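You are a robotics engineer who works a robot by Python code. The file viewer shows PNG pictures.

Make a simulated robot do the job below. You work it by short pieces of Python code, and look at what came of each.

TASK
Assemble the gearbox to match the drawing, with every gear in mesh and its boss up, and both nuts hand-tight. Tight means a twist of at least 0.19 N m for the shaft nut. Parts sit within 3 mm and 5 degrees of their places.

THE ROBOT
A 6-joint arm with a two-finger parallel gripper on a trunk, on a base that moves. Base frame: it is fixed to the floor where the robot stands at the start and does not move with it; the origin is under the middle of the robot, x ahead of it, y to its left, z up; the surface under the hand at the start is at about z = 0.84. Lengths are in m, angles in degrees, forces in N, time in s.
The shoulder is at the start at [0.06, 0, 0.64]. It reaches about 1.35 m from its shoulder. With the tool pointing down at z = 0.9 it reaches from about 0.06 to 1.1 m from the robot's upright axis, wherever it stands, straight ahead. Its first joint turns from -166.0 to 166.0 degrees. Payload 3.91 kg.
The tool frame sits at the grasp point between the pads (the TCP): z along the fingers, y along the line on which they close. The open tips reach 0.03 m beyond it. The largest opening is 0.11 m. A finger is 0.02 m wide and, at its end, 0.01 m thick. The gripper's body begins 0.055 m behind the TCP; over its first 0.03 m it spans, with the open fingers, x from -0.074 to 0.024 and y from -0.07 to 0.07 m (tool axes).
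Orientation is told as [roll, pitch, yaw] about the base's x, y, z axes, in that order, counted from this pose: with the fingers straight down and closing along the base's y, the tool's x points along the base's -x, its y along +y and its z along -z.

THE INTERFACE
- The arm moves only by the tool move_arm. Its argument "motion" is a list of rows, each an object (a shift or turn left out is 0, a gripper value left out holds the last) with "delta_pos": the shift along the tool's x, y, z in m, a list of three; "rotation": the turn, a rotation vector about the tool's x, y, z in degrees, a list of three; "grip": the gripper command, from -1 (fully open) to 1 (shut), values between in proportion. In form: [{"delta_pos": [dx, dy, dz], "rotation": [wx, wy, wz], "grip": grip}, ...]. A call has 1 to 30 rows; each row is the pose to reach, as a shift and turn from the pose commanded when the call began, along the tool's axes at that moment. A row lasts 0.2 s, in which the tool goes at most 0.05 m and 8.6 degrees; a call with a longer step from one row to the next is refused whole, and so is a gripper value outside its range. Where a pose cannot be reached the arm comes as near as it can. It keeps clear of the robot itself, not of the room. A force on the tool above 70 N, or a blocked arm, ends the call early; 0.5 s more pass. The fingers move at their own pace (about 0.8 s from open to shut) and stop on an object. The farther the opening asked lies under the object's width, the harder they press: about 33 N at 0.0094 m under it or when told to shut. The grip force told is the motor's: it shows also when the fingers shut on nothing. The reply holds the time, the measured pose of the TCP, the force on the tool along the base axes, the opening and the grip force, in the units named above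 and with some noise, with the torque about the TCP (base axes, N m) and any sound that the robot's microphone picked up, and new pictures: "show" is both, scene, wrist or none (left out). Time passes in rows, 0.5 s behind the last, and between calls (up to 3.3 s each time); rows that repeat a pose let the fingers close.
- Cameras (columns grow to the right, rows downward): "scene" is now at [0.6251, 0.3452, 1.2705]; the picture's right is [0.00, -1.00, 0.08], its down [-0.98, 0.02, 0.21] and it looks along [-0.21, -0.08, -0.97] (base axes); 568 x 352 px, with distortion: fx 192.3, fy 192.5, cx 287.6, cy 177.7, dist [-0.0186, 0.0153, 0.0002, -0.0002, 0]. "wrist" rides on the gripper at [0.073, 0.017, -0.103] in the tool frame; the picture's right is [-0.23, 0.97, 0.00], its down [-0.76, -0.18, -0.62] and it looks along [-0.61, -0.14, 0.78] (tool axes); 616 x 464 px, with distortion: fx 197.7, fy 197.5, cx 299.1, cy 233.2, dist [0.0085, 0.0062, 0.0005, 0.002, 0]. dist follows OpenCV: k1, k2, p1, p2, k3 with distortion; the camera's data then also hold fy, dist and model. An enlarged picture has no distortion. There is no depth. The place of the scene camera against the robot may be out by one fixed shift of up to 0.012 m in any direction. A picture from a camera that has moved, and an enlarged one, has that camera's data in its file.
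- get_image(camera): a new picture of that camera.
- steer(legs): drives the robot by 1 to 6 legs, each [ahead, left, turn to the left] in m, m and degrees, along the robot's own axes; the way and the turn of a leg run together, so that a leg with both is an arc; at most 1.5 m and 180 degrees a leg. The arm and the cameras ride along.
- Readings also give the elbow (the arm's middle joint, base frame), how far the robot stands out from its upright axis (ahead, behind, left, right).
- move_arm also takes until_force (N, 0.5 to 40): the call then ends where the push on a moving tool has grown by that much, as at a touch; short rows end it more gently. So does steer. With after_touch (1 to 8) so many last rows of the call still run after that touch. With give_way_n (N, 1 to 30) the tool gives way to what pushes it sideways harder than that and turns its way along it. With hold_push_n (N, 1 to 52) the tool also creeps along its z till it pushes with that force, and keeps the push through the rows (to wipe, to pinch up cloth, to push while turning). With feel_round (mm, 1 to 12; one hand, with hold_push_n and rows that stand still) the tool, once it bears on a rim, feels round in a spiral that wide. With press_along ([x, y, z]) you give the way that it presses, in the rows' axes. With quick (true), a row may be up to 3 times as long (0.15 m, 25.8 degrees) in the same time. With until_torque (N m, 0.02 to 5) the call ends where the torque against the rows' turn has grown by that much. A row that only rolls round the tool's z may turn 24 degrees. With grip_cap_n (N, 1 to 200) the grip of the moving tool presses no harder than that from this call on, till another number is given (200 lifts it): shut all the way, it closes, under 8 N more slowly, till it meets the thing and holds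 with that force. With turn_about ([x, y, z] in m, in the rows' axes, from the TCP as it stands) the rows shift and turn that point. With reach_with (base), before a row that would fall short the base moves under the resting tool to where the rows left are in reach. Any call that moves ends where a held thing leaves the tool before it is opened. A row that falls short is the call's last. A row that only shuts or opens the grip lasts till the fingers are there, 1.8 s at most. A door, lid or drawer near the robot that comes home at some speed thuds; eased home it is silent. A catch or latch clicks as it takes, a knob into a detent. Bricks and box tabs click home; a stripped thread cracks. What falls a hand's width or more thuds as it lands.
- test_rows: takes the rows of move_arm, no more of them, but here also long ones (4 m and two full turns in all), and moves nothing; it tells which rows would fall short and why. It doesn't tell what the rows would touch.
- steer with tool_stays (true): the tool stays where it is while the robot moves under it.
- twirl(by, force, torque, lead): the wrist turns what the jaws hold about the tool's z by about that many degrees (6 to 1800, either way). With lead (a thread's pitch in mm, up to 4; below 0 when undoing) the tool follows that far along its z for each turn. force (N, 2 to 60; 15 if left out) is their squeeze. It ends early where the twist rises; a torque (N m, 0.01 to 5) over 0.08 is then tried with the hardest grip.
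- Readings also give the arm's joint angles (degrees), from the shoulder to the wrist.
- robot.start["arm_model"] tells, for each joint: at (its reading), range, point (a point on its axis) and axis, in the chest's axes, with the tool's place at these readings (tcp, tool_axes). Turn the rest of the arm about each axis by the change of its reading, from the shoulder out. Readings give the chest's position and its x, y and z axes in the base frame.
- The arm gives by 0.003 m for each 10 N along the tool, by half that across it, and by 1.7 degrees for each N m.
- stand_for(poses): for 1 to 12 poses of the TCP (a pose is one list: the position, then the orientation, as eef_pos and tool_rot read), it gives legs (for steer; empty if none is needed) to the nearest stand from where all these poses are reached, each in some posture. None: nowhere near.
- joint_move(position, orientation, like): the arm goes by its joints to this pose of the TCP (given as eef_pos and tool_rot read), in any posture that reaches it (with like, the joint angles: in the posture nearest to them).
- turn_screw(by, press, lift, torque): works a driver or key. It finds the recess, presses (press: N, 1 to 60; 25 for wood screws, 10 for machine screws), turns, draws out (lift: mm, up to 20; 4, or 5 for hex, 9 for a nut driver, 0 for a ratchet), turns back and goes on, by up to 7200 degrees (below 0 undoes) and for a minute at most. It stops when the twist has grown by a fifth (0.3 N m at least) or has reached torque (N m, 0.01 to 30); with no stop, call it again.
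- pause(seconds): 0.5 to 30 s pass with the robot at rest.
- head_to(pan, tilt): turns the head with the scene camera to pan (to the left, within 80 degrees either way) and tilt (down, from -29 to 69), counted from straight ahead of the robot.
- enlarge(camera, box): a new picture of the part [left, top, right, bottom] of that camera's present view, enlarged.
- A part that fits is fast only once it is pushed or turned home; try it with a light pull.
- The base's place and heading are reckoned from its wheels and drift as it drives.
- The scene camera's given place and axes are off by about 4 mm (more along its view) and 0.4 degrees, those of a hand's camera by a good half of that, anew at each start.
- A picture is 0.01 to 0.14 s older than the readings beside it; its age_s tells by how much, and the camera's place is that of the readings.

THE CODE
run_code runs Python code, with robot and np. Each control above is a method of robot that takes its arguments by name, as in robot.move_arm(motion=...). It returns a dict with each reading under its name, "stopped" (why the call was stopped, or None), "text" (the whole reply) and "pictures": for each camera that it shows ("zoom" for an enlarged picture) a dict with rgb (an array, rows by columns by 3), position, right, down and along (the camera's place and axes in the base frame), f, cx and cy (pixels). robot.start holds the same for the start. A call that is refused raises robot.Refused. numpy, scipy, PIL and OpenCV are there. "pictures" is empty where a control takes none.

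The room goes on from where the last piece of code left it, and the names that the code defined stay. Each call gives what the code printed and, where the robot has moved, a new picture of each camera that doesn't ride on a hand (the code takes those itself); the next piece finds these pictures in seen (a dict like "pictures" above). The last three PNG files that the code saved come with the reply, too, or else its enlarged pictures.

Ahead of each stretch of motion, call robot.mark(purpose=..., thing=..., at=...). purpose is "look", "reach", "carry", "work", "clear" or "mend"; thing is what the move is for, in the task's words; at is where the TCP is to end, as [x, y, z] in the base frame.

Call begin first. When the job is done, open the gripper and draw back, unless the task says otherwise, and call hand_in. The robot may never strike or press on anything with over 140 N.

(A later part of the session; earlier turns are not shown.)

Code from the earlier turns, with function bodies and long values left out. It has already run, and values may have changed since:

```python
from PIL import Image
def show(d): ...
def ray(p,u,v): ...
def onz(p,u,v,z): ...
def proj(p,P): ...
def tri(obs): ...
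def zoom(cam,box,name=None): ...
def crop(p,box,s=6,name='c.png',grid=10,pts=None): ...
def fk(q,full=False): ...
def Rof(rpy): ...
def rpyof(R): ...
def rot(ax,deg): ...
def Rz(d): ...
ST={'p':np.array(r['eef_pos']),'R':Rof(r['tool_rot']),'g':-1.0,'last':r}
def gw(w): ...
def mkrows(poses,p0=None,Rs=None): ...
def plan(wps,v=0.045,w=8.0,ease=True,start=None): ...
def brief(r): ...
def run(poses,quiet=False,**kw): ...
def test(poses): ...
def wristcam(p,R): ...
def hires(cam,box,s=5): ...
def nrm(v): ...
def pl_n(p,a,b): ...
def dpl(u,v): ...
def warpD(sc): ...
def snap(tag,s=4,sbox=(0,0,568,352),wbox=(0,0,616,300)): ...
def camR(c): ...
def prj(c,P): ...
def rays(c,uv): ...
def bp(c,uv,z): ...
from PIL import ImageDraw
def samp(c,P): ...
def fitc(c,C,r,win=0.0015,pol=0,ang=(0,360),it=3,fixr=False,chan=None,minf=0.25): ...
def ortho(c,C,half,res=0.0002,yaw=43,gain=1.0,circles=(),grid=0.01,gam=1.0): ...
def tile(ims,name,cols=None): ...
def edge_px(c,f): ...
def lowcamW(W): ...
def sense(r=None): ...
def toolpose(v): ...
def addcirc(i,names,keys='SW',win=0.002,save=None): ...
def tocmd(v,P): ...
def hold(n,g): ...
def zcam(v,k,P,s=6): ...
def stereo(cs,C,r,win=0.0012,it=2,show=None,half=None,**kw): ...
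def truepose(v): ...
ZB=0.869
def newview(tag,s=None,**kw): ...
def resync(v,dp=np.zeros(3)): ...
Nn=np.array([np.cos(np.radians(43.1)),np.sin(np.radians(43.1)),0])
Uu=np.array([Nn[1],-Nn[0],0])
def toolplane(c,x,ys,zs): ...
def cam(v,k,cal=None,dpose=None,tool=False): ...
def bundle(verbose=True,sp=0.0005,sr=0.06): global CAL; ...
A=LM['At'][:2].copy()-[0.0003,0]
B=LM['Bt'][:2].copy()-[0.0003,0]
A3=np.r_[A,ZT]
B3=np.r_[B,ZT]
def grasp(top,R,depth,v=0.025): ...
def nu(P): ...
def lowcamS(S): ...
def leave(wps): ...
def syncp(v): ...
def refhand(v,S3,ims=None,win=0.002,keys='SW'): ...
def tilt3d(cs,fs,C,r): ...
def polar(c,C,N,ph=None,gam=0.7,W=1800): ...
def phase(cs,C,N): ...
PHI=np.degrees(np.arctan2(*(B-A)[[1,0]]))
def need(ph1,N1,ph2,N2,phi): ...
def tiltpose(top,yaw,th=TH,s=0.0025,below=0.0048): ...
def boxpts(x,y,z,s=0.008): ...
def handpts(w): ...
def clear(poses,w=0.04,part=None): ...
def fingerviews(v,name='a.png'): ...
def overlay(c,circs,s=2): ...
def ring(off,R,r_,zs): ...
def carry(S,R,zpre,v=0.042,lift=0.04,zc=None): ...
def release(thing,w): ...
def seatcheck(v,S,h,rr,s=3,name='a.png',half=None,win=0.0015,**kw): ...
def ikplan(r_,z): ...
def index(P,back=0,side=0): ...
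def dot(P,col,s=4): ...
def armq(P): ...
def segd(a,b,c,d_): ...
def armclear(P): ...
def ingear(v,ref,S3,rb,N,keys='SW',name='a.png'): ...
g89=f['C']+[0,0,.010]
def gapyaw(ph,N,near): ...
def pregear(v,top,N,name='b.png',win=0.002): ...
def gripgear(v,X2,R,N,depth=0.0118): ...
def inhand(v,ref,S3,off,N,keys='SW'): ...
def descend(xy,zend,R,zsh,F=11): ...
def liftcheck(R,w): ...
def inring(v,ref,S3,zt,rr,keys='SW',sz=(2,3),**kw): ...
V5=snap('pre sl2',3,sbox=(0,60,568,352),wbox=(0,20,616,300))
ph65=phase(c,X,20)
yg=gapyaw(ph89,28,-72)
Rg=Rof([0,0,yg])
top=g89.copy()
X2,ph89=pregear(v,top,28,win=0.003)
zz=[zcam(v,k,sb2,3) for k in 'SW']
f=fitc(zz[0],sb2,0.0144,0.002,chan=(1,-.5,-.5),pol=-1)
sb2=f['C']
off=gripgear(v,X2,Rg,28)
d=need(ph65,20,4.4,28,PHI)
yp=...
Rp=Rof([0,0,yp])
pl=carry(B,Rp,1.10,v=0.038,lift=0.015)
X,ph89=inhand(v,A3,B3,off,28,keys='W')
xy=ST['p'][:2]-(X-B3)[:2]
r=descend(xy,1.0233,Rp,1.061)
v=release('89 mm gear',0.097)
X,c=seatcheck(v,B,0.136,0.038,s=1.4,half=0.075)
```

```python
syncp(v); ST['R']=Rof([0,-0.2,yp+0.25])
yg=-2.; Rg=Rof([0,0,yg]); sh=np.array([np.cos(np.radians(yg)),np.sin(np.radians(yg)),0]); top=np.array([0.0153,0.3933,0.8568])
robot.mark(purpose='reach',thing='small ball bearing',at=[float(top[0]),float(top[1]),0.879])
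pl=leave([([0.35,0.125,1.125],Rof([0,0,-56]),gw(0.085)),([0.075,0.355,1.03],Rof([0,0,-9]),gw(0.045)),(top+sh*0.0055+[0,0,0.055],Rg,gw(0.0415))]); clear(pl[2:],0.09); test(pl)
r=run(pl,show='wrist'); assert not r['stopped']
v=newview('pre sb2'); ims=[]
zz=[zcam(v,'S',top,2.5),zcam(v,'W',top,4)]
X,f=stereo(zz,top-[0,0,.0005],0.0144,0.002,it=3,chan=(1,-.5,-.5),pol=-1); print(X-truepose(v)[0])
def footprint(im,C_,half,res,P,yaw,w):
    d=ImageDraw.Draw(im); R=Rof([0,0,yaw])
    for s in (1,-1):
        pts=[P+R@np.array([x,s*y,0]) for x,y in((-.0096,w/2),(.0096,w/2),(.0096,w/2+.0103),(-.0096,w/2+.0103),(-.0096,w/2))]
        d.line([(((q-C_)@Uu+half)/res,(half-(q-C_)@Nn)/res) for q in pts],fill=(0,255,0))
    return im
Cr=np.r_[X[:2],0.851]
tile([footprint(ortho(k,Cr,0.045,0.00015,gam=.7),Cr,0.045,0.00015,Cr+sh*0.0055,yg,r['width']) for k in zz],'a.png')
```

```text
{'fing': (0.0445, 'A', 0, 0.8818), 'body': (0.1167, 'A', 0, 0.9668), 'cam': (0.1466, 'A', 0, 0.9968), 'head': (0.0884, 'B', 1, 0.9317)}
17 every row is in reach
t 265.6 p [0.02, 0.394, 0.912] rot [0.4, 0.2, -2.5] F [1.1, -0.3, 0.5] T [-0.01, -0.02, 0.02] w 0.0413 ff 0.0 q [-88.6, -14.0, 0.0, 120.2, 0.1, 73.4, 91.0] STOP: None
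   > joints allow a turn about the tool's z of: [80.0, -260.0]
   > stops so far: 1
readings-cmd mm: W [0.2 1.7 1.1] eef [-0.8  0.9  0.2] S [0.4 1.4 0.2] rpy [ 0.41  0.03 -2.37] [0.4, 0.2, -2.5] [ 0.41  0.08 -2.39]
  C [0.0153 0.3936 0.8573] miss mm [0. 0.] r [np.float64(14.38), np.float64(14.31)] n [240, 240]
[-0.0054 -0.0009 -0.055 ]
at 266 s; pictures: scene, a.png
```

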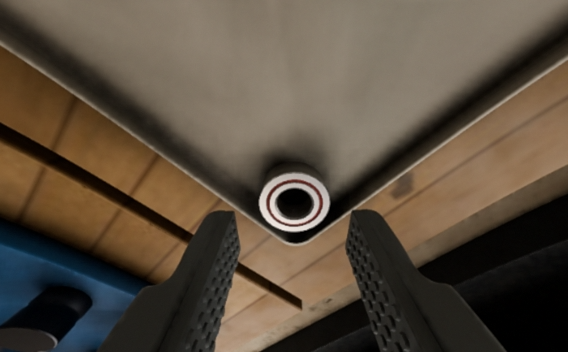

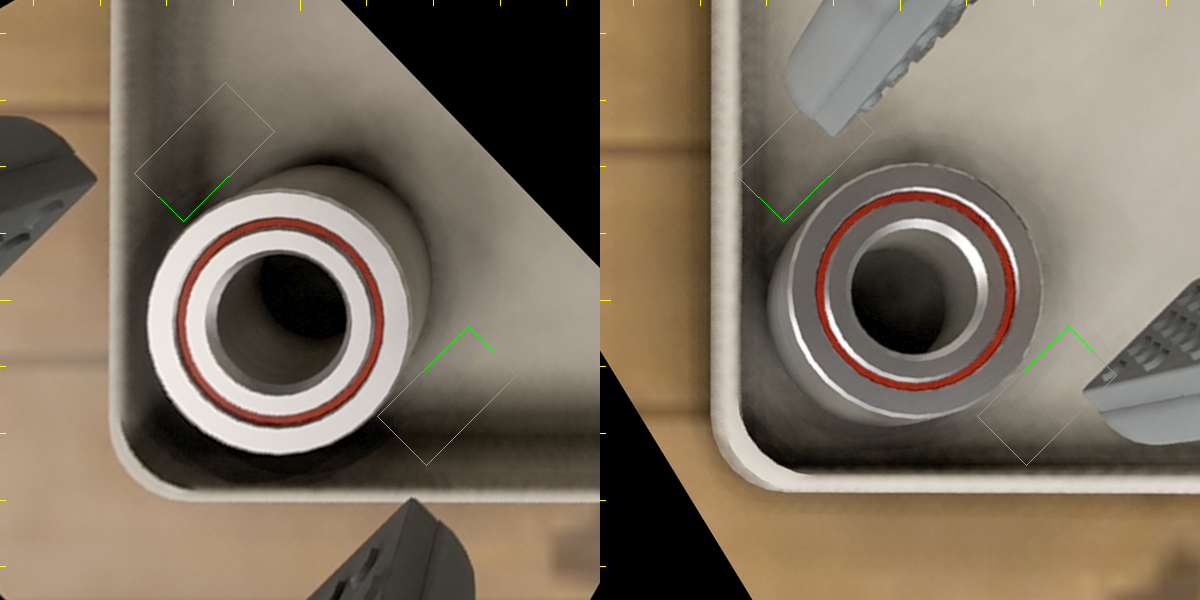

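```python
syncp(v); ST['R']=Rof([0.3,0.05,yg-0.35])
g=X+sh*0.0061+[0,0,0.0002-0.0085+0.03]; z0=ST['p'][2]
pl=[(np.r_[g[:2],z],Rg,ST['g']) for z in (z0-0.012,g[2]+0.011,g[2]+0.006,g[2]+0.003,g[2])]
r=run(pl,until_force=4,show='wrist')
v=newview('at sb2'); p,R=truepose(v); zz=[zcam(v,'S',X,2.5),zcam(v,'W',X,4)]
X1,f=stereo(zz,X,0.0144,0.002,it=3,chan=(1,-.5,-.5),pol=-1); print(R.T@(X1-p)*1000)
tile([Image.fromarray(c['rgb']) for c in zz],'a.png')
```

```text
t 267.7 p [0.0211, 0.3943, 0.8833] rot [-0.1, 0.3, -2.1] F [1.3, 0.7, 0.8] T [0.04, -0.02, 0.0] w 0.0417 ff 0.5 q [-88.5, -13.2, 0.0, 122.5, 0.2, 70.7, 90.5] STOP: stopped in row 5: the force on the tool changed by as much as was asked; the commanded pose now lies on the row's line, as far along as the tool got
   > joints allow a turn about the tool's z of: [80.0, -260.0]
   > stops so far: 1
   > stopped in row 5: the force on the tool changed by as much as was asked; the commanded pose now lies on the row's line, as far along as the tool got
readings-cmd mm: W [ 1. -0.  1.] eef [0. 0. 0.] S [0.4 0.4 0.4] rpy [-0.01  0.19 -2.  ] [-0.1, 0.3, -2.1] [-0.08  0.18 -1.99]
  C [0.0159 0.3935 0.8571] miss mm [0.01 0.01] r [np.float64(14.35), np.float64(14.3)] n [240, 240]
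[ 5.4911 -1.1342 26.682 ]
at 268 s; pictures: scene, a.png
```

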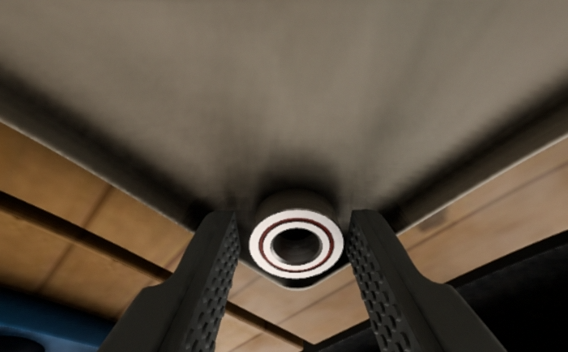

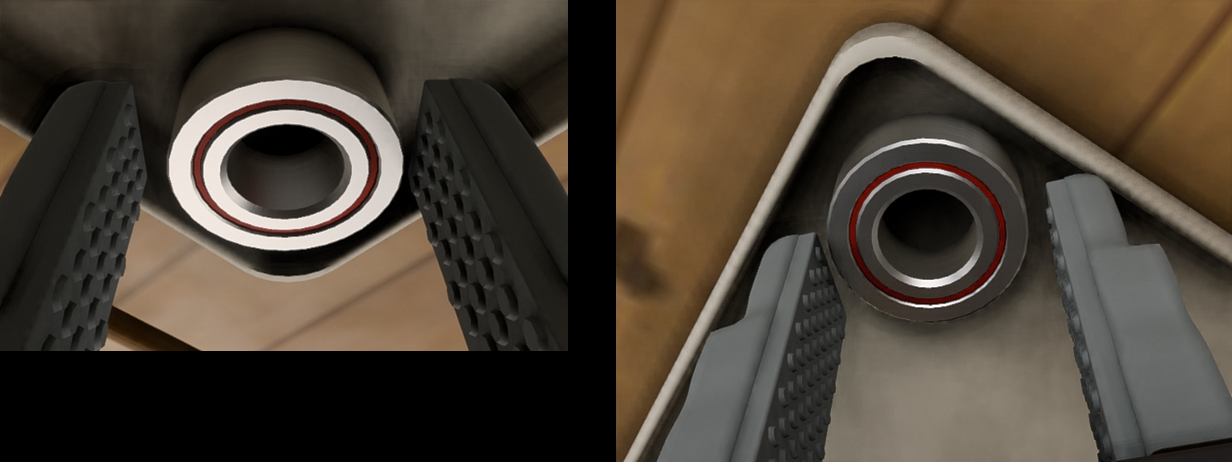

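```python
syncp(v); ST['R']=Rg.copy(); ST['g']=gw(0.0415)
g=X1+sh*0.0072+[0,0,0.0005-0.0085+0.03]; z0=ST['p'][2]
pl=[(np.r_[g[:2],z],Rg,None) for z in (z0+0.0005,z0-0.001,z0-0.003,g[2])]
r=run(pl,until_force=4,show='wrist')
v=newview('at sb2'); p,R=truepose(v); zz=[zcam(v,'S',X,2.5),zcam(v,'W',X,4)]
X1,f=stereo(zz,X,0.0144,0.002,it=3,chan=(1,-.5,-.5),pol=-1); print(R.T@(X1-p)*1000)
tile([Image.fromarray(c['rgb']) for c in zz],'a.png')
```

```text
t 269.0 p [0.0227, 0.3943, 0.8786] rot [-0.2, 0.3, -2.1] F [0.5, 0.5, 0.0] T [0.03, 0.04, -0.02] w 0.0416 ff 0.1 q [-88.3, -13.2, 0.0, 123.0, 0.2, 70.3, 90.2] STOP: None
   > joints allow a turn about the tool's z of: [80.0, -260.0]
   > stops so far: 1
readings-cmd mm: W [ 1.4 -0.1 -1.9] eef [-0.4  1.1 -0.5] S [-0.1 -0.1 -0.3] rpy [-0.17  0.2  -1.92] [-0.2, 0.3, -2.1] [-0.19  0.19 -1.97]
  C [0.0162 0.394  0.8564] miss mm [0.01 0.01] r [np.float64(14.35), np.float64(14.3)] n [240, 240]
[ 7.1717  0.2932 21.803 ]
at 269 s; pictures: scene, a.png
```

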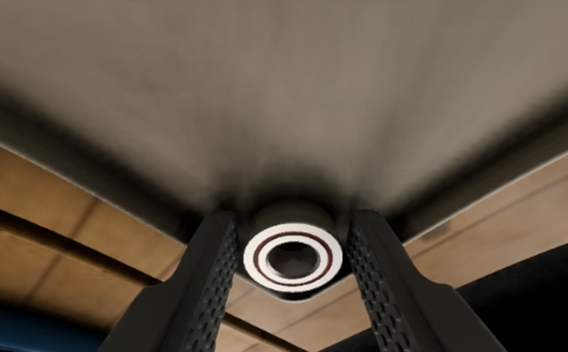

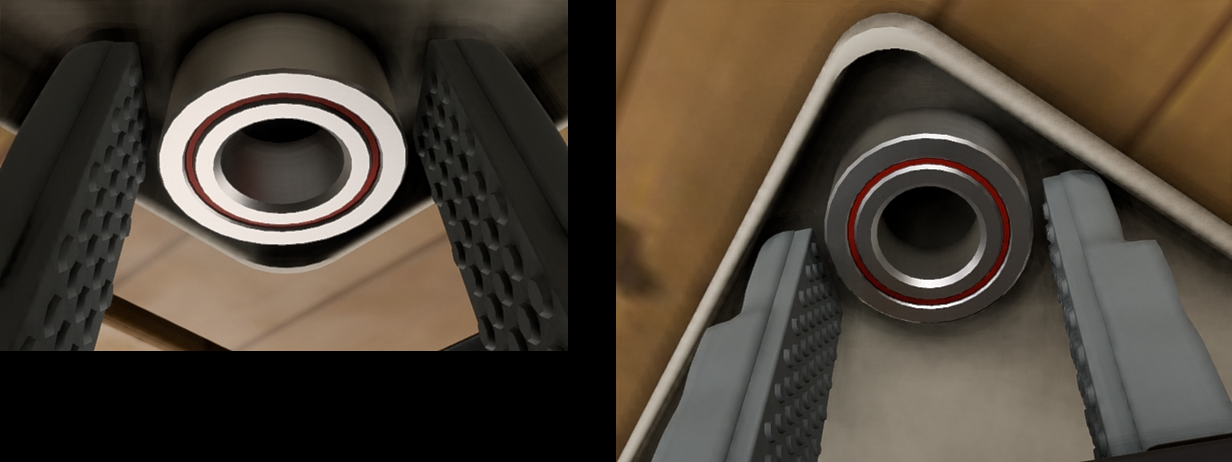

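```python
p0=ST['p'].copy(); p1=p0-sh*0.0022
r=run([(p0,Rg,gw(0.0378)),(p1,Rg,gw(0.0378)),(p1,Rg,gw(0.0378)),(p1,Rg,1.0)])
liftcheck(Rg,0.036)
v=newview('lift sb2'); p,R=truepose(v); C0=p+R@[0.005,0,0.0218]; zz=[zcam(v,'S',C0,2.5),zcam(v,'W',C0,5)]; ims=[]
X1,f=stereo(zz,C0,0.0144,0.002,it=3,chan=(1,-.5,-.5),pol=-1,show=ims); tilt3d(zz,f,X1,0.0144); off=R.T@(X1-p); print(off*1000); tile(ims,'a.png')
```

```text
t 270.4 p [0.0212, 0.3939, 0.8796] rot [-0.3, -0.2, -2.0] F [-0.3, 0.7, -0.2] T [-0.01, 0.01, 0.02] w 0.0362 ff 32.7 q [-88.7, -13.1, 0.0, 123.0, -0.3, 70.4, 90.8] STOP: None
   > mean force: [-0.17, -0.14, 0.14]
   > joints allow a turn about the tool's z of: [80.0, -260.0]
   > stops so far: 1
t 271.7 p [0.02, 0.3928, 0.9092] rot [-0.3, -0.2, -2.0] F [-0.1, 0.8, -0.3] T [-0.02, 0.03, 0.0] w 0.0362 ff 33.3 q [-88.8, -13.8, 0.0, 120.4, -0.2, 73.7, 90.8] STOP: None
   > joints allow a turn about the tool's z of: [80.0, -260.0]
   > stops so far: 1
readings-cmd mm: W [-0.1 -0.8 -1.9] eef [-0.9 -0.5  0.1] S [-0.3  0.3 -0.5] rpy [-0.3  -0.29 -1.85] [-0.3, -0.2, -2.0] [-0.29 -0.23 -1.94]
  C [0.0149 0.3931 0.8866] miss mm [0.01 0.01] r [np.float64(14.35), np.float64(14.3)] n [240, 240]
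  3D circle [0.015  0.3931 0.8866] r 14.32 tilt deg [0.2 0.2] rms 0.034
[ 5.6172  0.0297 21.6709]
at 272 s; pictures: scene, a.png
```

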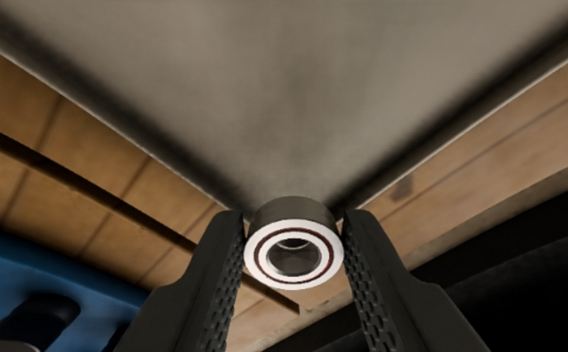

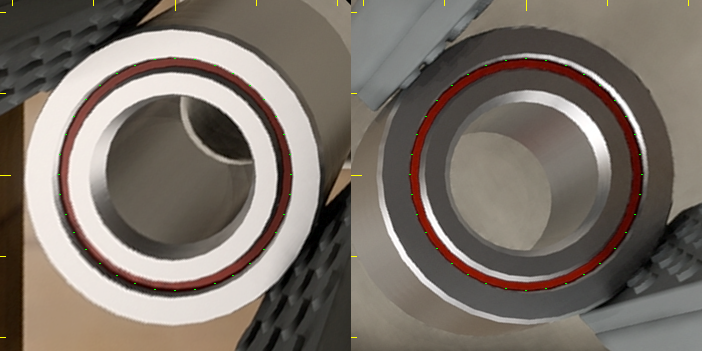

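```python
ST['R']=Rof([-0.2,-0.1,yg]); Rp=Rof([0,0,-40]); tgt=B-(Rp@off)[:2]
pl=carry(tgt,Rp,1.10,v=0.04,lift=0.015); clear(pl,0.037,ring(off,Rp,.019,[0,-.014]))
robot.mark(purpose='carry',thing='small ball bearing',at=[float(tgt[0]),float(tgt[1]),1.05])
r=run(pl,show='wrist'); assert not r['stopped']
def inbrg(v,ref,S3,off,rr,keys):
    ims=[]; p,R=refhand(v,ref,ims,keys=keys,win=0.003); C0=p+R@off; zz=[zcam(v,'S',C0,2.5),zcam(v,'W',C0,4.5)]
    X,f=stereo(zz,C0,rr,0.0012,it=3,chan=(1,-.5,-.5),pol=-1,show=ims); tilt3d(zz,f,X,rr); tile(ims,'a.png')
    print('  in tool',R.T@(X-p)*1000,'part-shaft',(X-S3)*1000); return X
v=newview('preB'); X=inbrg(v,A3,B3,off,0.0144,'W')
```

```text
{'fing': (0.0186, 'B', 17, 0.9009), 'body': (0.101, 'B', 17, 0.9858), 'cam': (0.131, 'A', 17, 1.0157), 'head': (0.093, 'B', 17, 0.9509), 'part': (0.0144, 'B', 17, 0.8953)}
t 275.8 p [0.4373, 0.0331, 1.0982] rot [0.0, 0.2, -39.9] F [-0.6, 0.3, -1.3] T [0.0, 0.0, 0.02] w 0.0359 ff 32.6 q [-10.7, -15.0, 0.0, 101.5, 0.1, 93.6, 50.4] STOP: None
   > joints allow a turn about the tool's z of: [120.0, -220.0]
   > stops so far: 1
readings-cmd mm: W [ 1.5 -1.  -1.7] eef [ 0.9 -0.3 -1.8] S [ 1.7  0.1 -2. ] rpy [  0.01   0.19 -39.73] [0.0, 0.2, -39.9] [  0.02   0.16 -39.73]
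  n 198
  tip err [ 0.11 -0.3   0.  ] hand-cmd [ 1.24 -0.1  -1.84] rpy [  0.01   0.18 -39.79]
  C [0.4335 0.0369 1.0761] miss mm [0.02 0.02] r [np.float64(14.36), np.float64(14.28)] n [240, 240]
  3D circle [0.4335 0.0369 1.0761] r 14.31 tilt deg [ 0.21 -0.18] rms 0.041
  in tool [ 5.4436  0.0385 22.0783] part-shaft [ 1.3153 -0.174  22.0985]
at 276 s; pictures: scene, a.png
```

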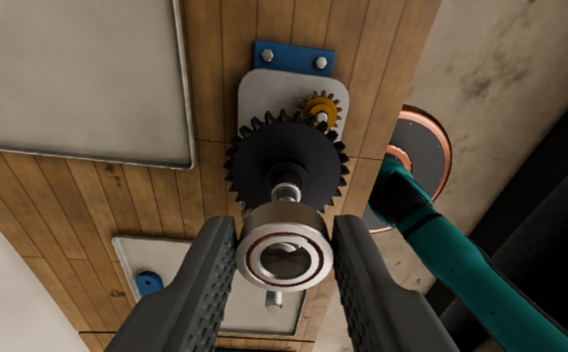

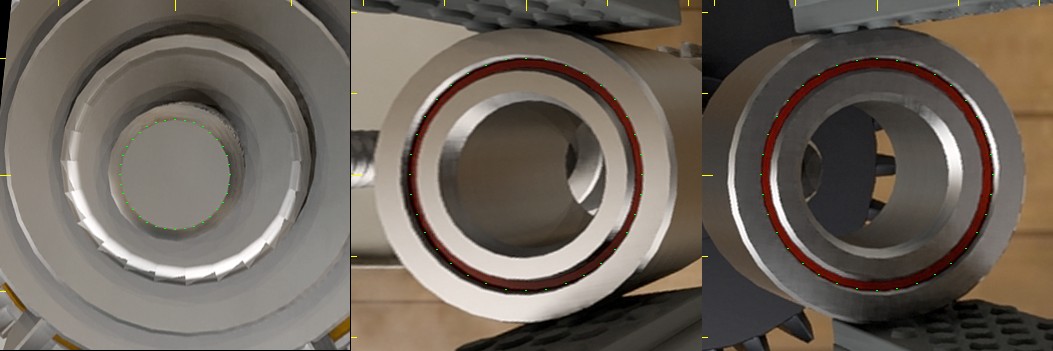

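```python
xy=ST['p'][:2]-(X-B3)[:2]
r=descend(xy,1.0527,Rp,1.066)
assert not r['stopped'] or r['eef_pos'][2]<1.054
ST['R']=Rp.copy()
v=release('small ball bearing',0.046)
X,c=seatcheck(v,B,0.1595,0.0144,s=3,chan=(1,-.5,-.5),pol=-1)
assert abs(X[2]-ZB-0.160)<0.002
yg=88.; Rg=Rof([0,0,yg]); sh=np.array([np.cos(np.radians(yg)),np.sin(np.radians(yg)),0]); top=np.array([0.7497,-0.0502,0.857])
pl=leave([([0.50,0.04,1.12],Rof([0,0,-3]),gw(0.05)),([0.66,0.01,1.05],Rof([0,0,60]),gw(0.053)),([0.735,-0.037,0.97],Rof([0,0,85]),gw(0.053)),(top+sh*0.002+[0,0,0.058],Rg,gw(0.053))]); clear(pl[1:],0.053); test(pl)
P=np.vstack(list(handpts(0.053).values()))
print('board gap',min(np.min((0.807-(Q[:,2].clip(0,1.095)-0.84)*0.5)-Q@Uu+np.maximum(Q[:,2]-1.12,0)) for Q in [p_+P@R_.T for p_,R_,g_ in pl]))
```

```text
t 278.3 p [0.4365, 0.0327, 1.0514] rot [0.0, 0.2, -39.9] F [1.1, 0.4, -0.5] T [-0.02, -0.02, 0.0] w 0.0359 ff 32.4 q [-10.7, -15.6, 0.0, 106.8, 0.1, 88.9, 50.5] STOP: None
   > joints allow a turn about the tool's z of: [120.0, -220.0]
   > stops so far: 1
t 278.9 p [0.4376, 0.0343, 1.0518] rot [-0.1, 0.2, -39.9] F [0.3, 0.1, -0.2] T [0.0, 0.01, 0.02] w 0.0457 ff 0.1 q [-10.8, -15.6, 0.0, 106.8, 0.1, 88.9, 50.6] STOP: None
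   > mean force: [0.44, -0.38, -0.41]
   > joints allow a turn about the tool's z of: [120.0, -220.0]
   > stops so far: 1
readings-cmd mm: W [ 2.   0.9 -1.6] eef [ 2.5  0.7 -0.9] S [ 1.7  1.1 -1.3] rpy [  0.02   0.2  -39.77] [-0.1, 0.2, -39.9] [ -0.05   0.16 -39.71]
  C [0.4328 0.0372 1.0291] miss mm [0.01 0.01] r [np.float64(14.33), np.float64(14.32)] n [200, 198]
  seat error mm [0.6  0.14 0.61]
{'fing': (0.0268, 'B', 0, 0.885), 'body': (0.1054, 'B', 0, 0.97), 'cam': (0.135, 'B', 8, 1.0), 'head': (0.0969, 'B', 0, 0.9349)}
19 every row is in reach
board gap 0.06129667830633989
at 279 s; pictures: scene, a.png
```

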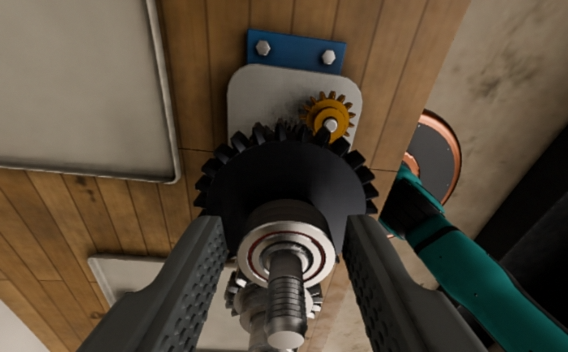

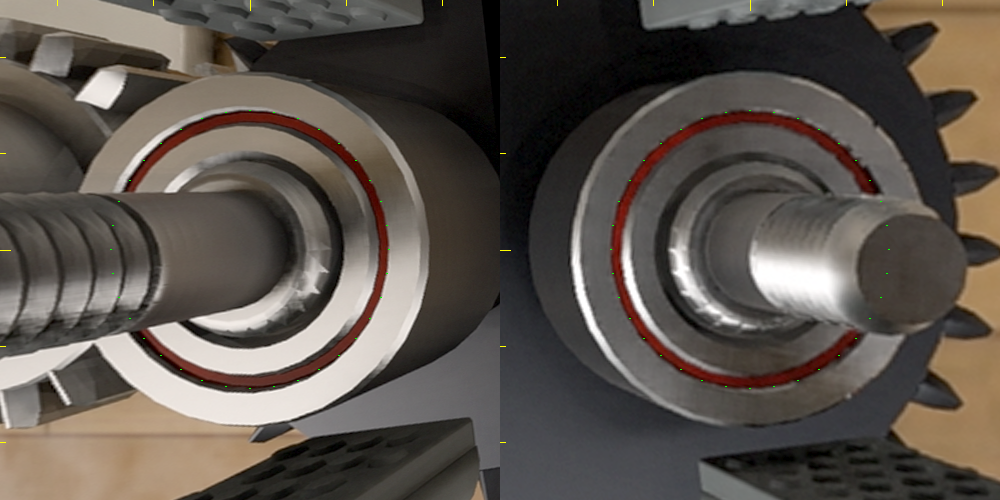

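```python
robot.mark(purpose='reach',thing='large ball bearing',at=[float(top[0]),float(top[1]),0.878])
r=run(pl,show='wrist'); assert not r['stopped']
v=newview('pre brg2')
zz=[zcam(v,'S',top,2.2),zcam(v,'W',top,3.5)]
X,f=stereo(zz,top-[0,0,.0005],0.0191,0.002,it=3,chan=(1,-.5,-.5),pol=-1); print(X-truepose(v)[0])
Cr=np.r_[X[:2],0.851]
tile([footprint(ortho(k,Cr,0.05,0.00018,gam=.7),Cr,0.05,0.00018,Cr+sh*0.002,yg,r['width']) for k in zz],'a.png')
```

```text
t 283.3 p [0.7525, -0.0464, 0.9125] rot [0.3, -0.2, 88.2] F [-0.2, 0.0, 0.2] T [-0.01, 0.03, -0.02] w 0.0525 ff 0.0 q [0.0, 14.7, 0.0, 88.5, 0.4, 76.8, -88.2] STOP: None
   > joints allow a turn about the tool's z of: [260.0, -80.0]
   > stops so far: 1
readings-cmd mm: W [ 3.   1.1 -4. ] eef [ 2.7  1.8 -2.5] S [ 1.8  1.9 -2. ] rpy [ 0.28 -0.34 88.13] [0.3, -0.2, 88.2] [ 0.31 -0.41 88.15]
  C [ 0.7501 -0.0503  0.8562] miss mm [0.01 0.01] r [np.float64(19.26), np.float64(19.19)] n [240, 240]
[-0.0022 -0.0037 -0.0559]
at 283 s; pictures: scene, a.png
```

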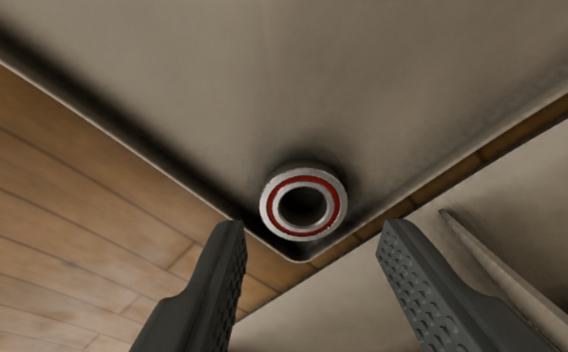

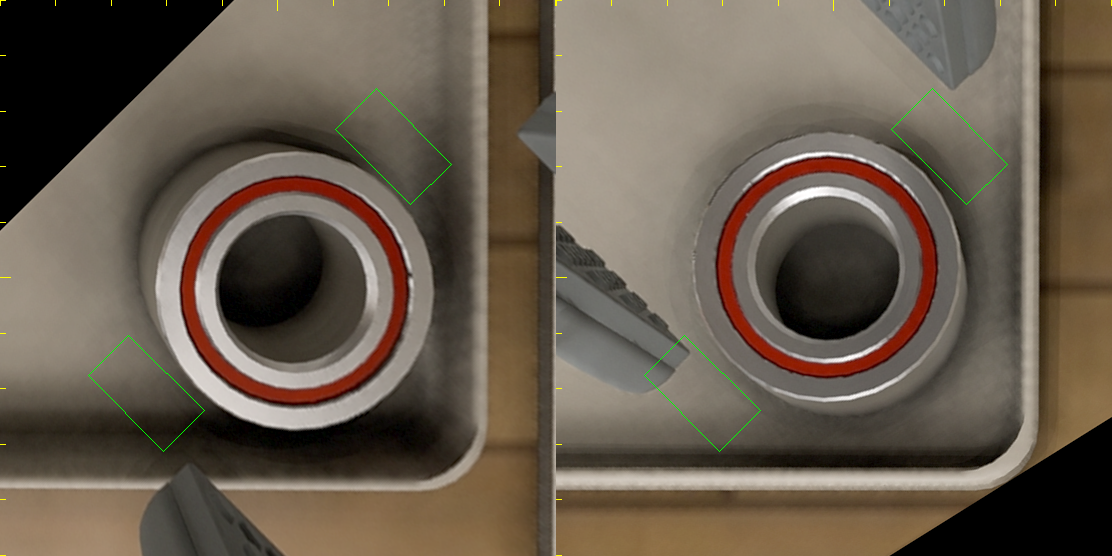

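```python
syncp(v); ST['R']=Rof([0.15,-0.15,yg+0.1])
g=X+sh*0.002+[0,0,0.0005-0.009+0.03]; z0=ST['p'][2]
pl=[(np.r_[g[:2],z],Rg,None) for z in (z0-0.010,g[2]+0.013,g[2]+0.006,g[2])]
r=run(pl,until_force=5); assert not r['stopped']
r=run(hold(1,1.0)); liftcheck(Rg,0.046)
off=np.array([0.002,0,0.0215]); Rp=Rof([0,0,110]); tgt=A-(Rp@off)[:2]
pl=carry(tgt,Rp,1.10,v=0.04,lift=0.015); clear(pl,0.047,ring(off,Rp,.024,[0,-.014]))
robot.mark(purpose='carry',thing='large ball bearing',at=[float(tgt[0]),float(tgt[1]),1.05])
r=run(pl,show='wrist'); assert not r['stopped']
v=newview('preA'); X=inbrg(v,B3,A3,off,0.0192,'W')
```

```text
t 285.2 p [0.7489, -0.0481, 0.8785] rot [0.1, 0.1, 88.0] F [-0.2, 0.3, -0.5] T [0.02, -0.01, 0.0] w 0.0525 ff 0.0 q [0.1, 15.0, 0.0, 91.8, -0.1, 73.1, -88.1] STOP: None
   > joints allow a turn about the tool's z of: [260.0, -80.0]
   > stops so far: 1
t 286.2 p [0.7493, -0.048, 0.8784] rot [0.2, 0.1, 88.0] F [0.8, 0.0, 0.4] T [0.0, -0.03, 0.01] w 0.0457 ff 33.1 q [0.0, 15.1, 0.0, 91.7, -0.1, 73.2, -88.1] STOP: None
   > mean force: [0.16, 0.15, 0.75]
   > joints allow a turn about the tool's z of: [260.0, -80.0]
   > stops so far: 1
t 287.3 p [0.7491, -0.0493, 0.9068] rot [0.3, 0.1, 88.1] F [0.1, 0.4, -1.0] T [-0.02, 0.0, 0.02] w 0.0457 ff 32.9 q [0.0, 14.5, 0.0, 89.3, -0.1, 76.2, -88.1] STOP: None
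   > joints allow a turn about the tool's z of: [260.0, -80.0]
   > stops so far: 1
{'fing': (0.0194, 'A', 14, 0.8986), 'body': (0.101, 'A', 14, 0.9836), 'cam': (0.132, 'B', 14, 1.0136), 'head': (0.0898, 'A', 14, 0.9485), 'part': (0.0156, 'A', 14, 0.8931)}
t 290.7 p [0.3811, 0.0919, 1.1008] rot [-0.1, 0.0, 110.0] F [1.1, -0.8, -1.5] T [0.0, -0.01, 0.01] w 0.0457 ff 33.2 q [-20.6, -18.8, 0.0, 104.0, 0.1, 94.5, -89.4] STOP: None
   > joints allow a turn about the tool's z of: [260.0, -80.0]
   > stops so far: 1
readings-cmd mm: W [-1.2  1.2  0.3] eef [-1.4  0.3  0.8] S [-1.4  0.2  1. ] rpy [ -0.24  -0.11 110.08] [-0.1, 0.0, 110.0] [ -0.1   -0.16 110.04]
  n 74
  tip err [0.88 0.82 0.  ] hand-cmd [-2.21 -0.26  0.71] rpy [ -0.15  -0.09 110.04]
  C [0.3812 0.0885 1.0789] miss mm [0.2 0.2] r [np.float64(19.37), np.float64(18.69)] n [83, 240]
  3D circle [0.381  0.0887 1.0786] r 18.75 tilt deg [-0.29  0.11] rms 0.474
  in tool [ 2.9592  0.1342 21.7706] part-shaft [-1.9695 -1.1547 24.932 ]
at 291 s; pictures: scene, a.png
```

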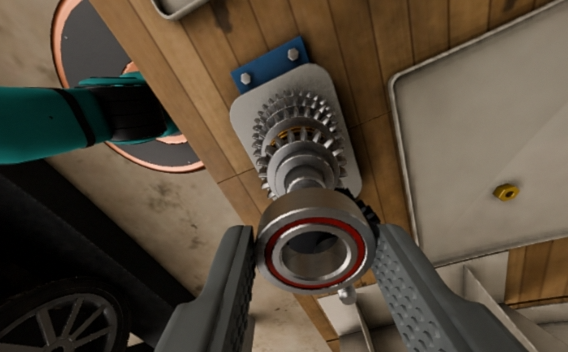

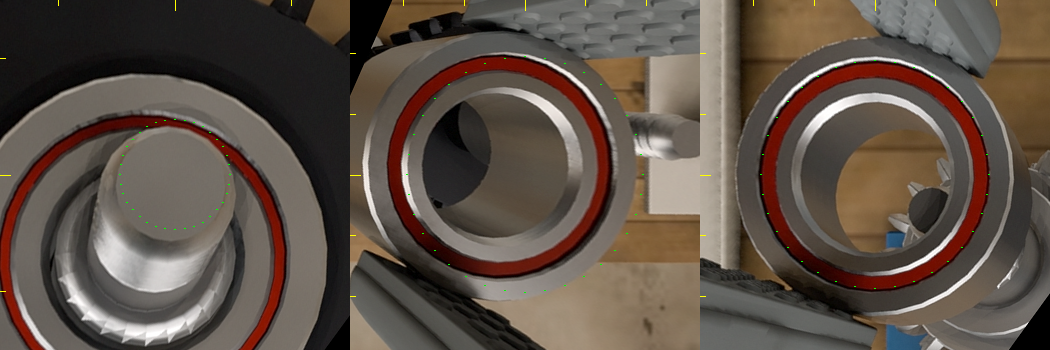

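```python
v=newview('preA'); ims=[]
cw=zcam(v,'W',B3,6); Bs=np.r_[B,1.0288]
f=fitc(cw,Bs,0.0144,0.002,it=4,chan=(1,-.5,-.5),pol=-1); print('seal',(f['C']-Bs)*1000,f['r'],f['n'])
ft=fitc(cw,B3+(f['C']-Bs),0.00472,0.0005,fixr=True); print('tip',(ft['C']-B3)*1000,ft['n']); ims.append(ortho(cw,ft['C'],0.015,0.015/175,circles=[(ft['C'],0.00472)]))
cs_=zcam(v,'S',B3,6); f2=fitc(cs_,B3,0.00472,0.003,fixr=True,it=5); print('tip S',(f2['C']-B3)*1000,f2['n']); ims.append(ortho(cs_,f2['C'],0.015,0.015/175,circles=[(f2['C'],0.00472)]))
v['dpose'][:3]-=f['C']-Bs
p,R=truepose(v); C0=p+R@[0.002,0,0.0195]; zz=[zcam(v,'S',C0,2.2),zcam(v,'W',C0,4)]
X,f=stereo(zz,C0,0.0192,0.002,it=4,chan=(1,-.5,-.5),pol=-1,show=ims); tilt3d(zz,f,X,0.0192); tile(ims,'a.png')
print('  in tool',R.T@(X-p)*1000,'part-shaft',(X-A3)*1000)
```

```text
readings-cmd mm: W [-1.2  1.2  0.3] eef [-1.4  0.3  0.8] S [-1.4  0.2  1. ] rpy [ -0.24  -0.11 110.08] [-0.1, 0.0, 110.0] [ -0.1   -0.16 110.04]
seal [-0.2809  0.4439  0.    ] 0.014310221440958476 240
tip [0.2424 0.6998 0.    ] 73
tip S [0.1271 0.2056 0.    ] 190
  C [0.3821 0.0903 1.0762] miss mm [0.04 0.04] r [np.float64(19.2), np.float64(19.1)] n [240, 240]
  3D circle [0.382  0.0903 1.0762] r 19.12 tilt deg [-0.39  0.21] rms 0.059
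  in tool [ 1.5789 -0.0396 24.4663] part-shaft [-1.1122  0.5828 22.2389]
at 291 s; pictures: a.png
```

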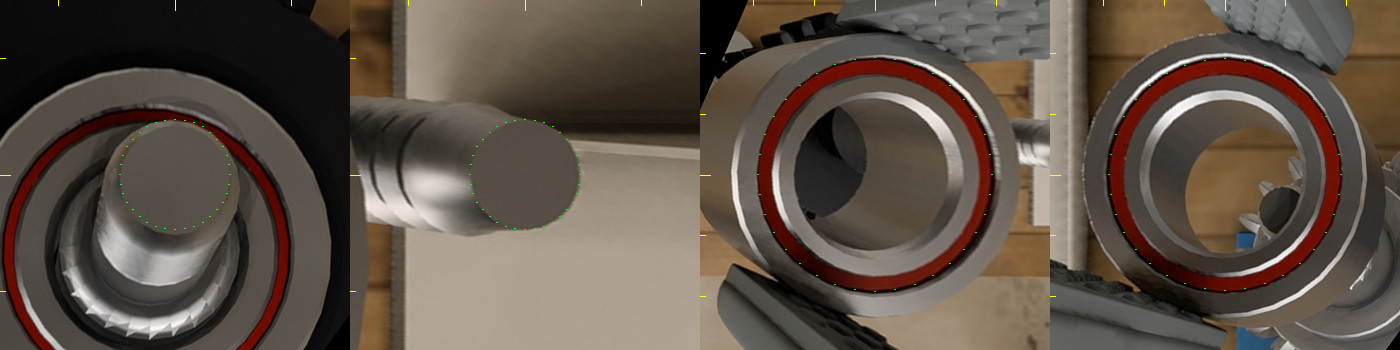

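```python
xy=ST['p'][:2]-np.array([-0.0013,0.0006])
r=descend(xy,1.0528,Rp,1.066)
assert not r['stopped'] or r['eef_pos'][2]<1.058
ST['R']=Rp.copy()
v=release('large ball bearing',0.056)
X,c=seatcheck(v,A,0.1597,0.0192,s=2.3,chan=(1,-.5,-.5),pol=-1)
cw=cam(V5,'W'); H=[]
for uv in ((0.3743,0.4905),(0.325,0.5442)):
    f=fitc(cw,[uv[0],uv[1],0.8555],0.0068,0.003,it=4); print(f['C'],f['r'],f['n']); H.append(f['C'])
print(np.linalg.norm(H[0]-H[1]),np.degrees(np.arctan2(*(H[0]-H[1])[[1,0]])))
```

```text
t 293.1 p [0.3834, 0.0911, 1.0539] rot [-0.1, 0.0, 110.0] F [-1.0, 0.8, -0.1] T [0.02, 0.02, 0.01] w 0.0457 ff 33.3 q [-20.3, -19.2, 0.0, 109.4, 0.1, 89.6, -89.7] STOP: None
   > joints allow a turn about the tool's z of: [260.0, -80.0]
   > stops so far: 1
t 293.7 p [0.3828, 0.0907, 1.0527] rot [0.0, 0.0, 110.0] F [-0.9, 0.7, 0.0] T [0.01, 0.0, 0.03] w 0.0557 ff 0.0 q [-20.3, -19.2, 0.0, 109.4, 0.1, 89.6, -89.7] STOP: None
   > mean force: [-0.47, 0.37, 0.97]
   > joints allow a turn about the tool's z of: [260.0, -80.0]
   > stops so far: 1
readings-cmd mm: W [-0.8 -0.2 -0.9] eef [-1.  -0.3 -0.1] S [-1.1 -0.4 -0.4] rpy [ -0.05  -0.17 110.05] [0.0, 0.0, 110.0] [  0.01  -0.19 110.04]
  C [0.3832 0.0895 1.0289] miss mm [0.04 0.04] r [np.float64(19.17), np.float64(19.21)] n [208, 211]
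  seat error mm [ 0.   -0.16  0.17]
[0.3745 0.4888 0.8555] 0.006234255763718993 240
[0.3252 0.5408 0.8555] 0.006727566613834841 180
0.0716462852859566 -46.53017113332506
at 294 s; pictures: scene, a.png
```

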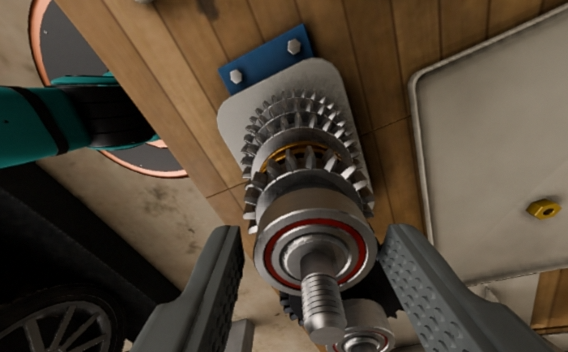

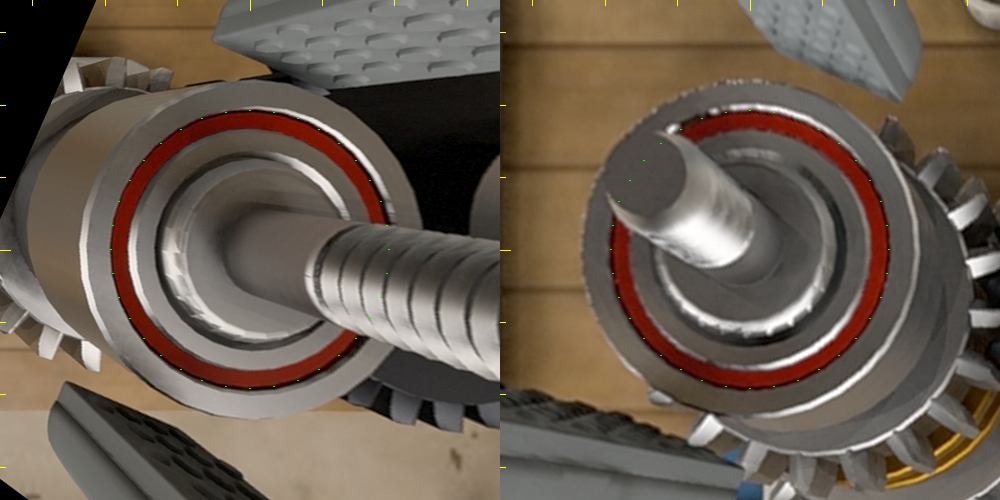

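```python
Hc=(H[0]+H[1])/2; yg=133.3; Rg=Rof([0,0,yg]); top=np.r_[Hc[:2],0.855]
robot.mark(purpose='reach',thing='bridge plate',at=[float(top[0]),float(top[1]),0.875])
pl=leave([([0.378,0.17,1.12],Rof([0,0,116]),gw(0.056)),([0.355,0.45,1.02],Rof([0,0,131]),gw(0.053)),(top+[0,0,0.06],Rg,gw(0.053))]); clear(pl[1:],0.056); test(pl)
r=run(pl,show='wrist'); assert not r['stopped']
def holes(v,Hs,name='a.png',rr=0.0068,win=0.002):
    ims=[];out=[]
    for h in Hs:
        zz=[zcam(v,k,h,6) for k in 'SW']
        X,f=stereo(zz,h,rr,win,it=3,show=ims,half=0.015); out.append(X)
    tile(ims,name); d_=out[0]-out[1]
    print('  spacing',np.linalg.norm(d_)*1000,'heading',np.degrees(np.arctan2(d_[1],d_[0])),'dz',d_[2]*1000); return out
v=newview('pre bridge'); H2=holes(v,H)
zz=[zcam(v,'S',top,1.2),zcam(v,'W',top,2)]; Cr=np.r_[(H2[0]+H2[1])[:2]/2,0.851]
tile([footprint(ortho(k,Cr,0.07,0.00022,gam=.7),Cr,0.07,0.00022,Cr,yg,r['width']) for k in zz],'b.png')
```

```text
{'fing': (0.0284, 'A', 0, 0.885), 'body': (0.1114, 'A', 0, 0.97), 'cam': (0.1417, 'B', 0, 1.0), 'head': (0.1052, 'A', 0, 0.9349)}
14 every row is in reach
t 297.1 p [0.3485, 0.5141, 0.9165] rot [0.0, 0.2, 133.2] F [-0.8, -0.2, 0.4] T [-0.04, 0.0, -0.02] w 0.053 ff 0.1 q [-59.1, 6.4, 0.0, 98.9, -0.3, 74.5, -74.1] STOP: None
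   > joints allow a turn about the tool's z of: [240.0, -90.0]
   > stops so far: 1
readings-cmd mm: W [-2.2 -1.1  0.3] eef [-1.3 -0.7  1.5] S [-2.1 -0.9  0.6] rpy [ -0.03   0.16 133.3 ] [0.0, 0.2, 133.2] [  0.05   0.18 133.33]
  C [0.3739 0.4886 0.8554] miss mm [0.16 0.16] r [np.float64(6.29), np.float64(6.86)] n [240, 186]
  C [0.3251 0.5408 0.856 ] miss mm [0.17 0.17] r [np.float64(6.71), np.float64(7.02)] n [174, 170]
  spacing 71.4963645599296 heading -46.88743721306446 dz -0.552180388389778
at 297 s; pictures: scene, a.png, b.png
```

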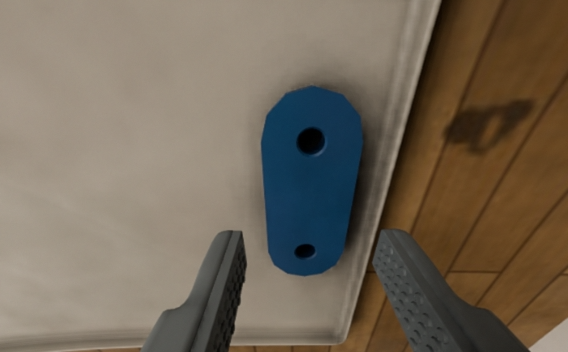

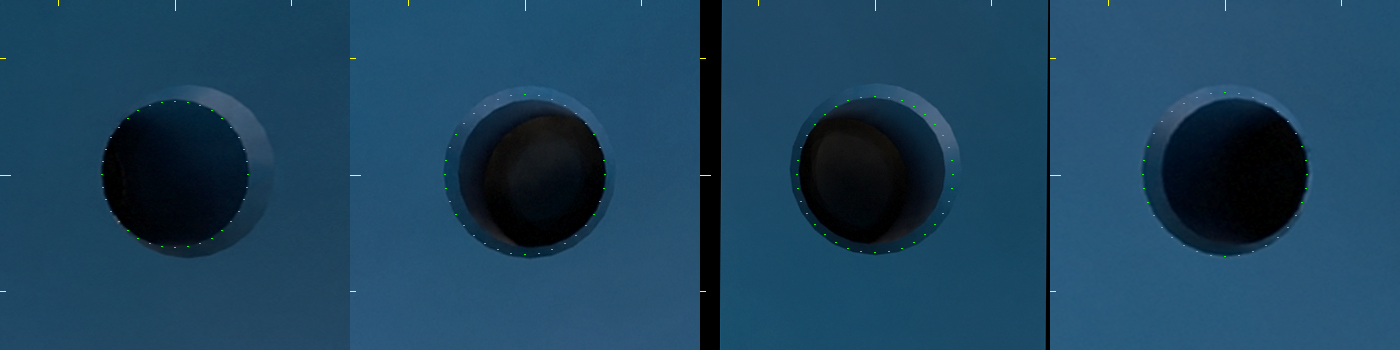

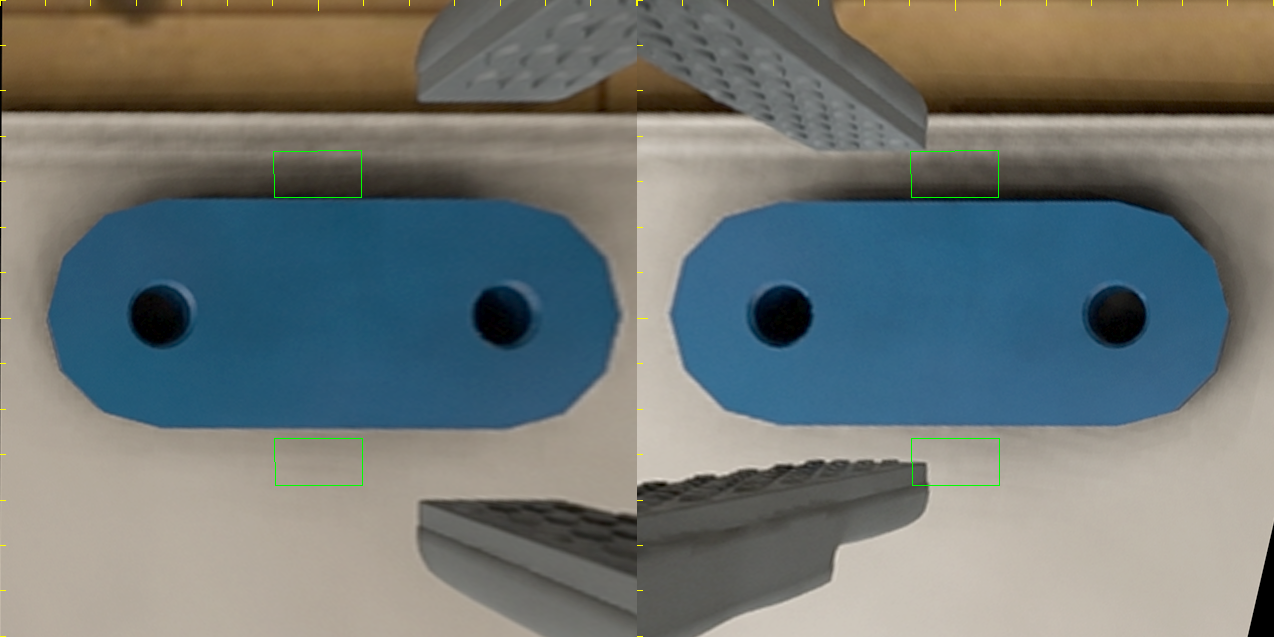

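```python
print(ST['p'], rpyof(ST['R']), ST['g'])
```

```text
[0.3498 0.5148 0.915 ] [  0.    0.  133.3] 0.036363636363636376
at 297 s; pictures: none, as the robot has not moved
```

```python
v=newview('pre bridge')
p,R=truepose(v); print(p,rpyof(R))
Cb=np.array([0.3500,0.5152,0.855])
ims=[]
for k in 'SW':
    c=zcam(v,k,Cb,2.5)
    im=ortho(c,Cb,0.08,0.0003,gam=0.7,circles=[(h,0.00625) for h in H2])
    footprint(im,Cb,0.08,0.0003,np.r_[p[:2],0.855],rpyof(R)[2],0.053); ims.append(im)
tile(ims,'a.png')
```

```text
readings-cmd mm: W [-2.2 -1.1  0.3] eef [-1.3 -0.7  1.5] S [-2.1 -0.9  0.6] rpy [ -0.03   0.16 133.3 ] [0.0, 0.2, 133.2] [  0.05   0.18 133.33]
[0.348  0.5139 0.9158] [  0.0056   0.1795 133.2776]
at 297 s; pictures: a.png
```

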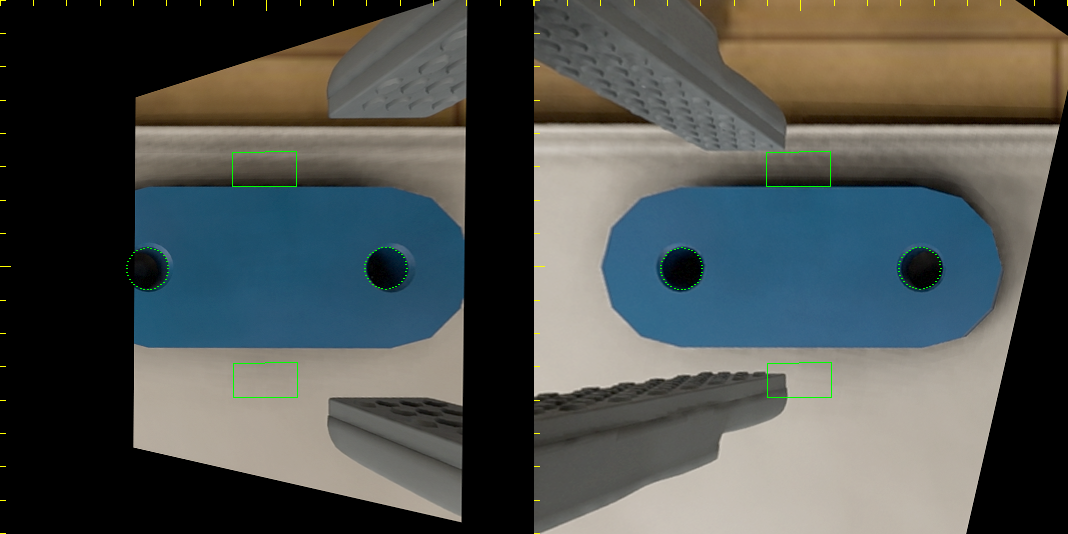

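```python
syncp(v)
Rg=Rof([0,0,133.2])
robot.mark(purpose='reach',thing='bridge plate',at=[0.3501,0.5151,0.875])
g=np.array([0.3501,0.5151,0.875])
pl=[(np.r_[g[:2],0.903],Rg,ST['g']),(np.r_[g[:2],0.888],Rg,ST['g']),(np.r_[g[:2],0.880],Rg,ST['g']),(g,Rg,ST['g'])]
r=run(pl,until_force=8)
if not r['stopped']:
    r=run(hold(1,1.0),show='wrist')
    v=newview('bridge gripped')
    p,R=truepose(v); print(p,rpyof(R))
    ims=[]
    for k in 'SW':
        c=zcam(v,k,Cb,2.2)
        ims.append(ortho(c,Cb,0.08,0.0003,gam=0.7))
    tile(ims,'a.png')
```

```text
t 299.2 p [0.3517, 0.5161, 0.8746] rot [0.0, 0.2, 133.2] F [-0.5, -0.3, 0.8] T [0.01, -0.04, -0.02] w 0.053 ff 0.0 q [-58.9, 7.6, 0.0, 101.9, -0.3, 70.3, -74.3] STOP: None
   > joints allow a turn about the tool's z of: [240.0, -90.0]
   > stops so far: 1
t 300.2 p [0.3515, 0.5159, 0.8747] rot [0.0, 0.2, 133.2] F [-1.1, -1.4, 1.1] T [0.03, -0.05, -0.03] w 0.0476 ff 32.9 q [-58.9, 7.6, 0.0, 101.9, -0.3, 70.3, -74.3] STOP: None
   > mean force: [-0.27, -0.54, 1.13]
   > joints allow a turn about the tool's z of: [240.0, -90.0]
   > stops so far: 1
readings-cmd mm: W [ 1.4 -0.  -1.1] eef [ 1.4  0.8 -0.3] S [ 0.5  1.  -1. ] rpy [ -0.02   0.15 133.38] [0.0, 0.2, 133.2] [  0.03   0.14 133.35]
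[0.3512 0.5157 0.8742] [  0.0058   0.1615 133.3074]
at 300 s; pictures: scene, a.png
```

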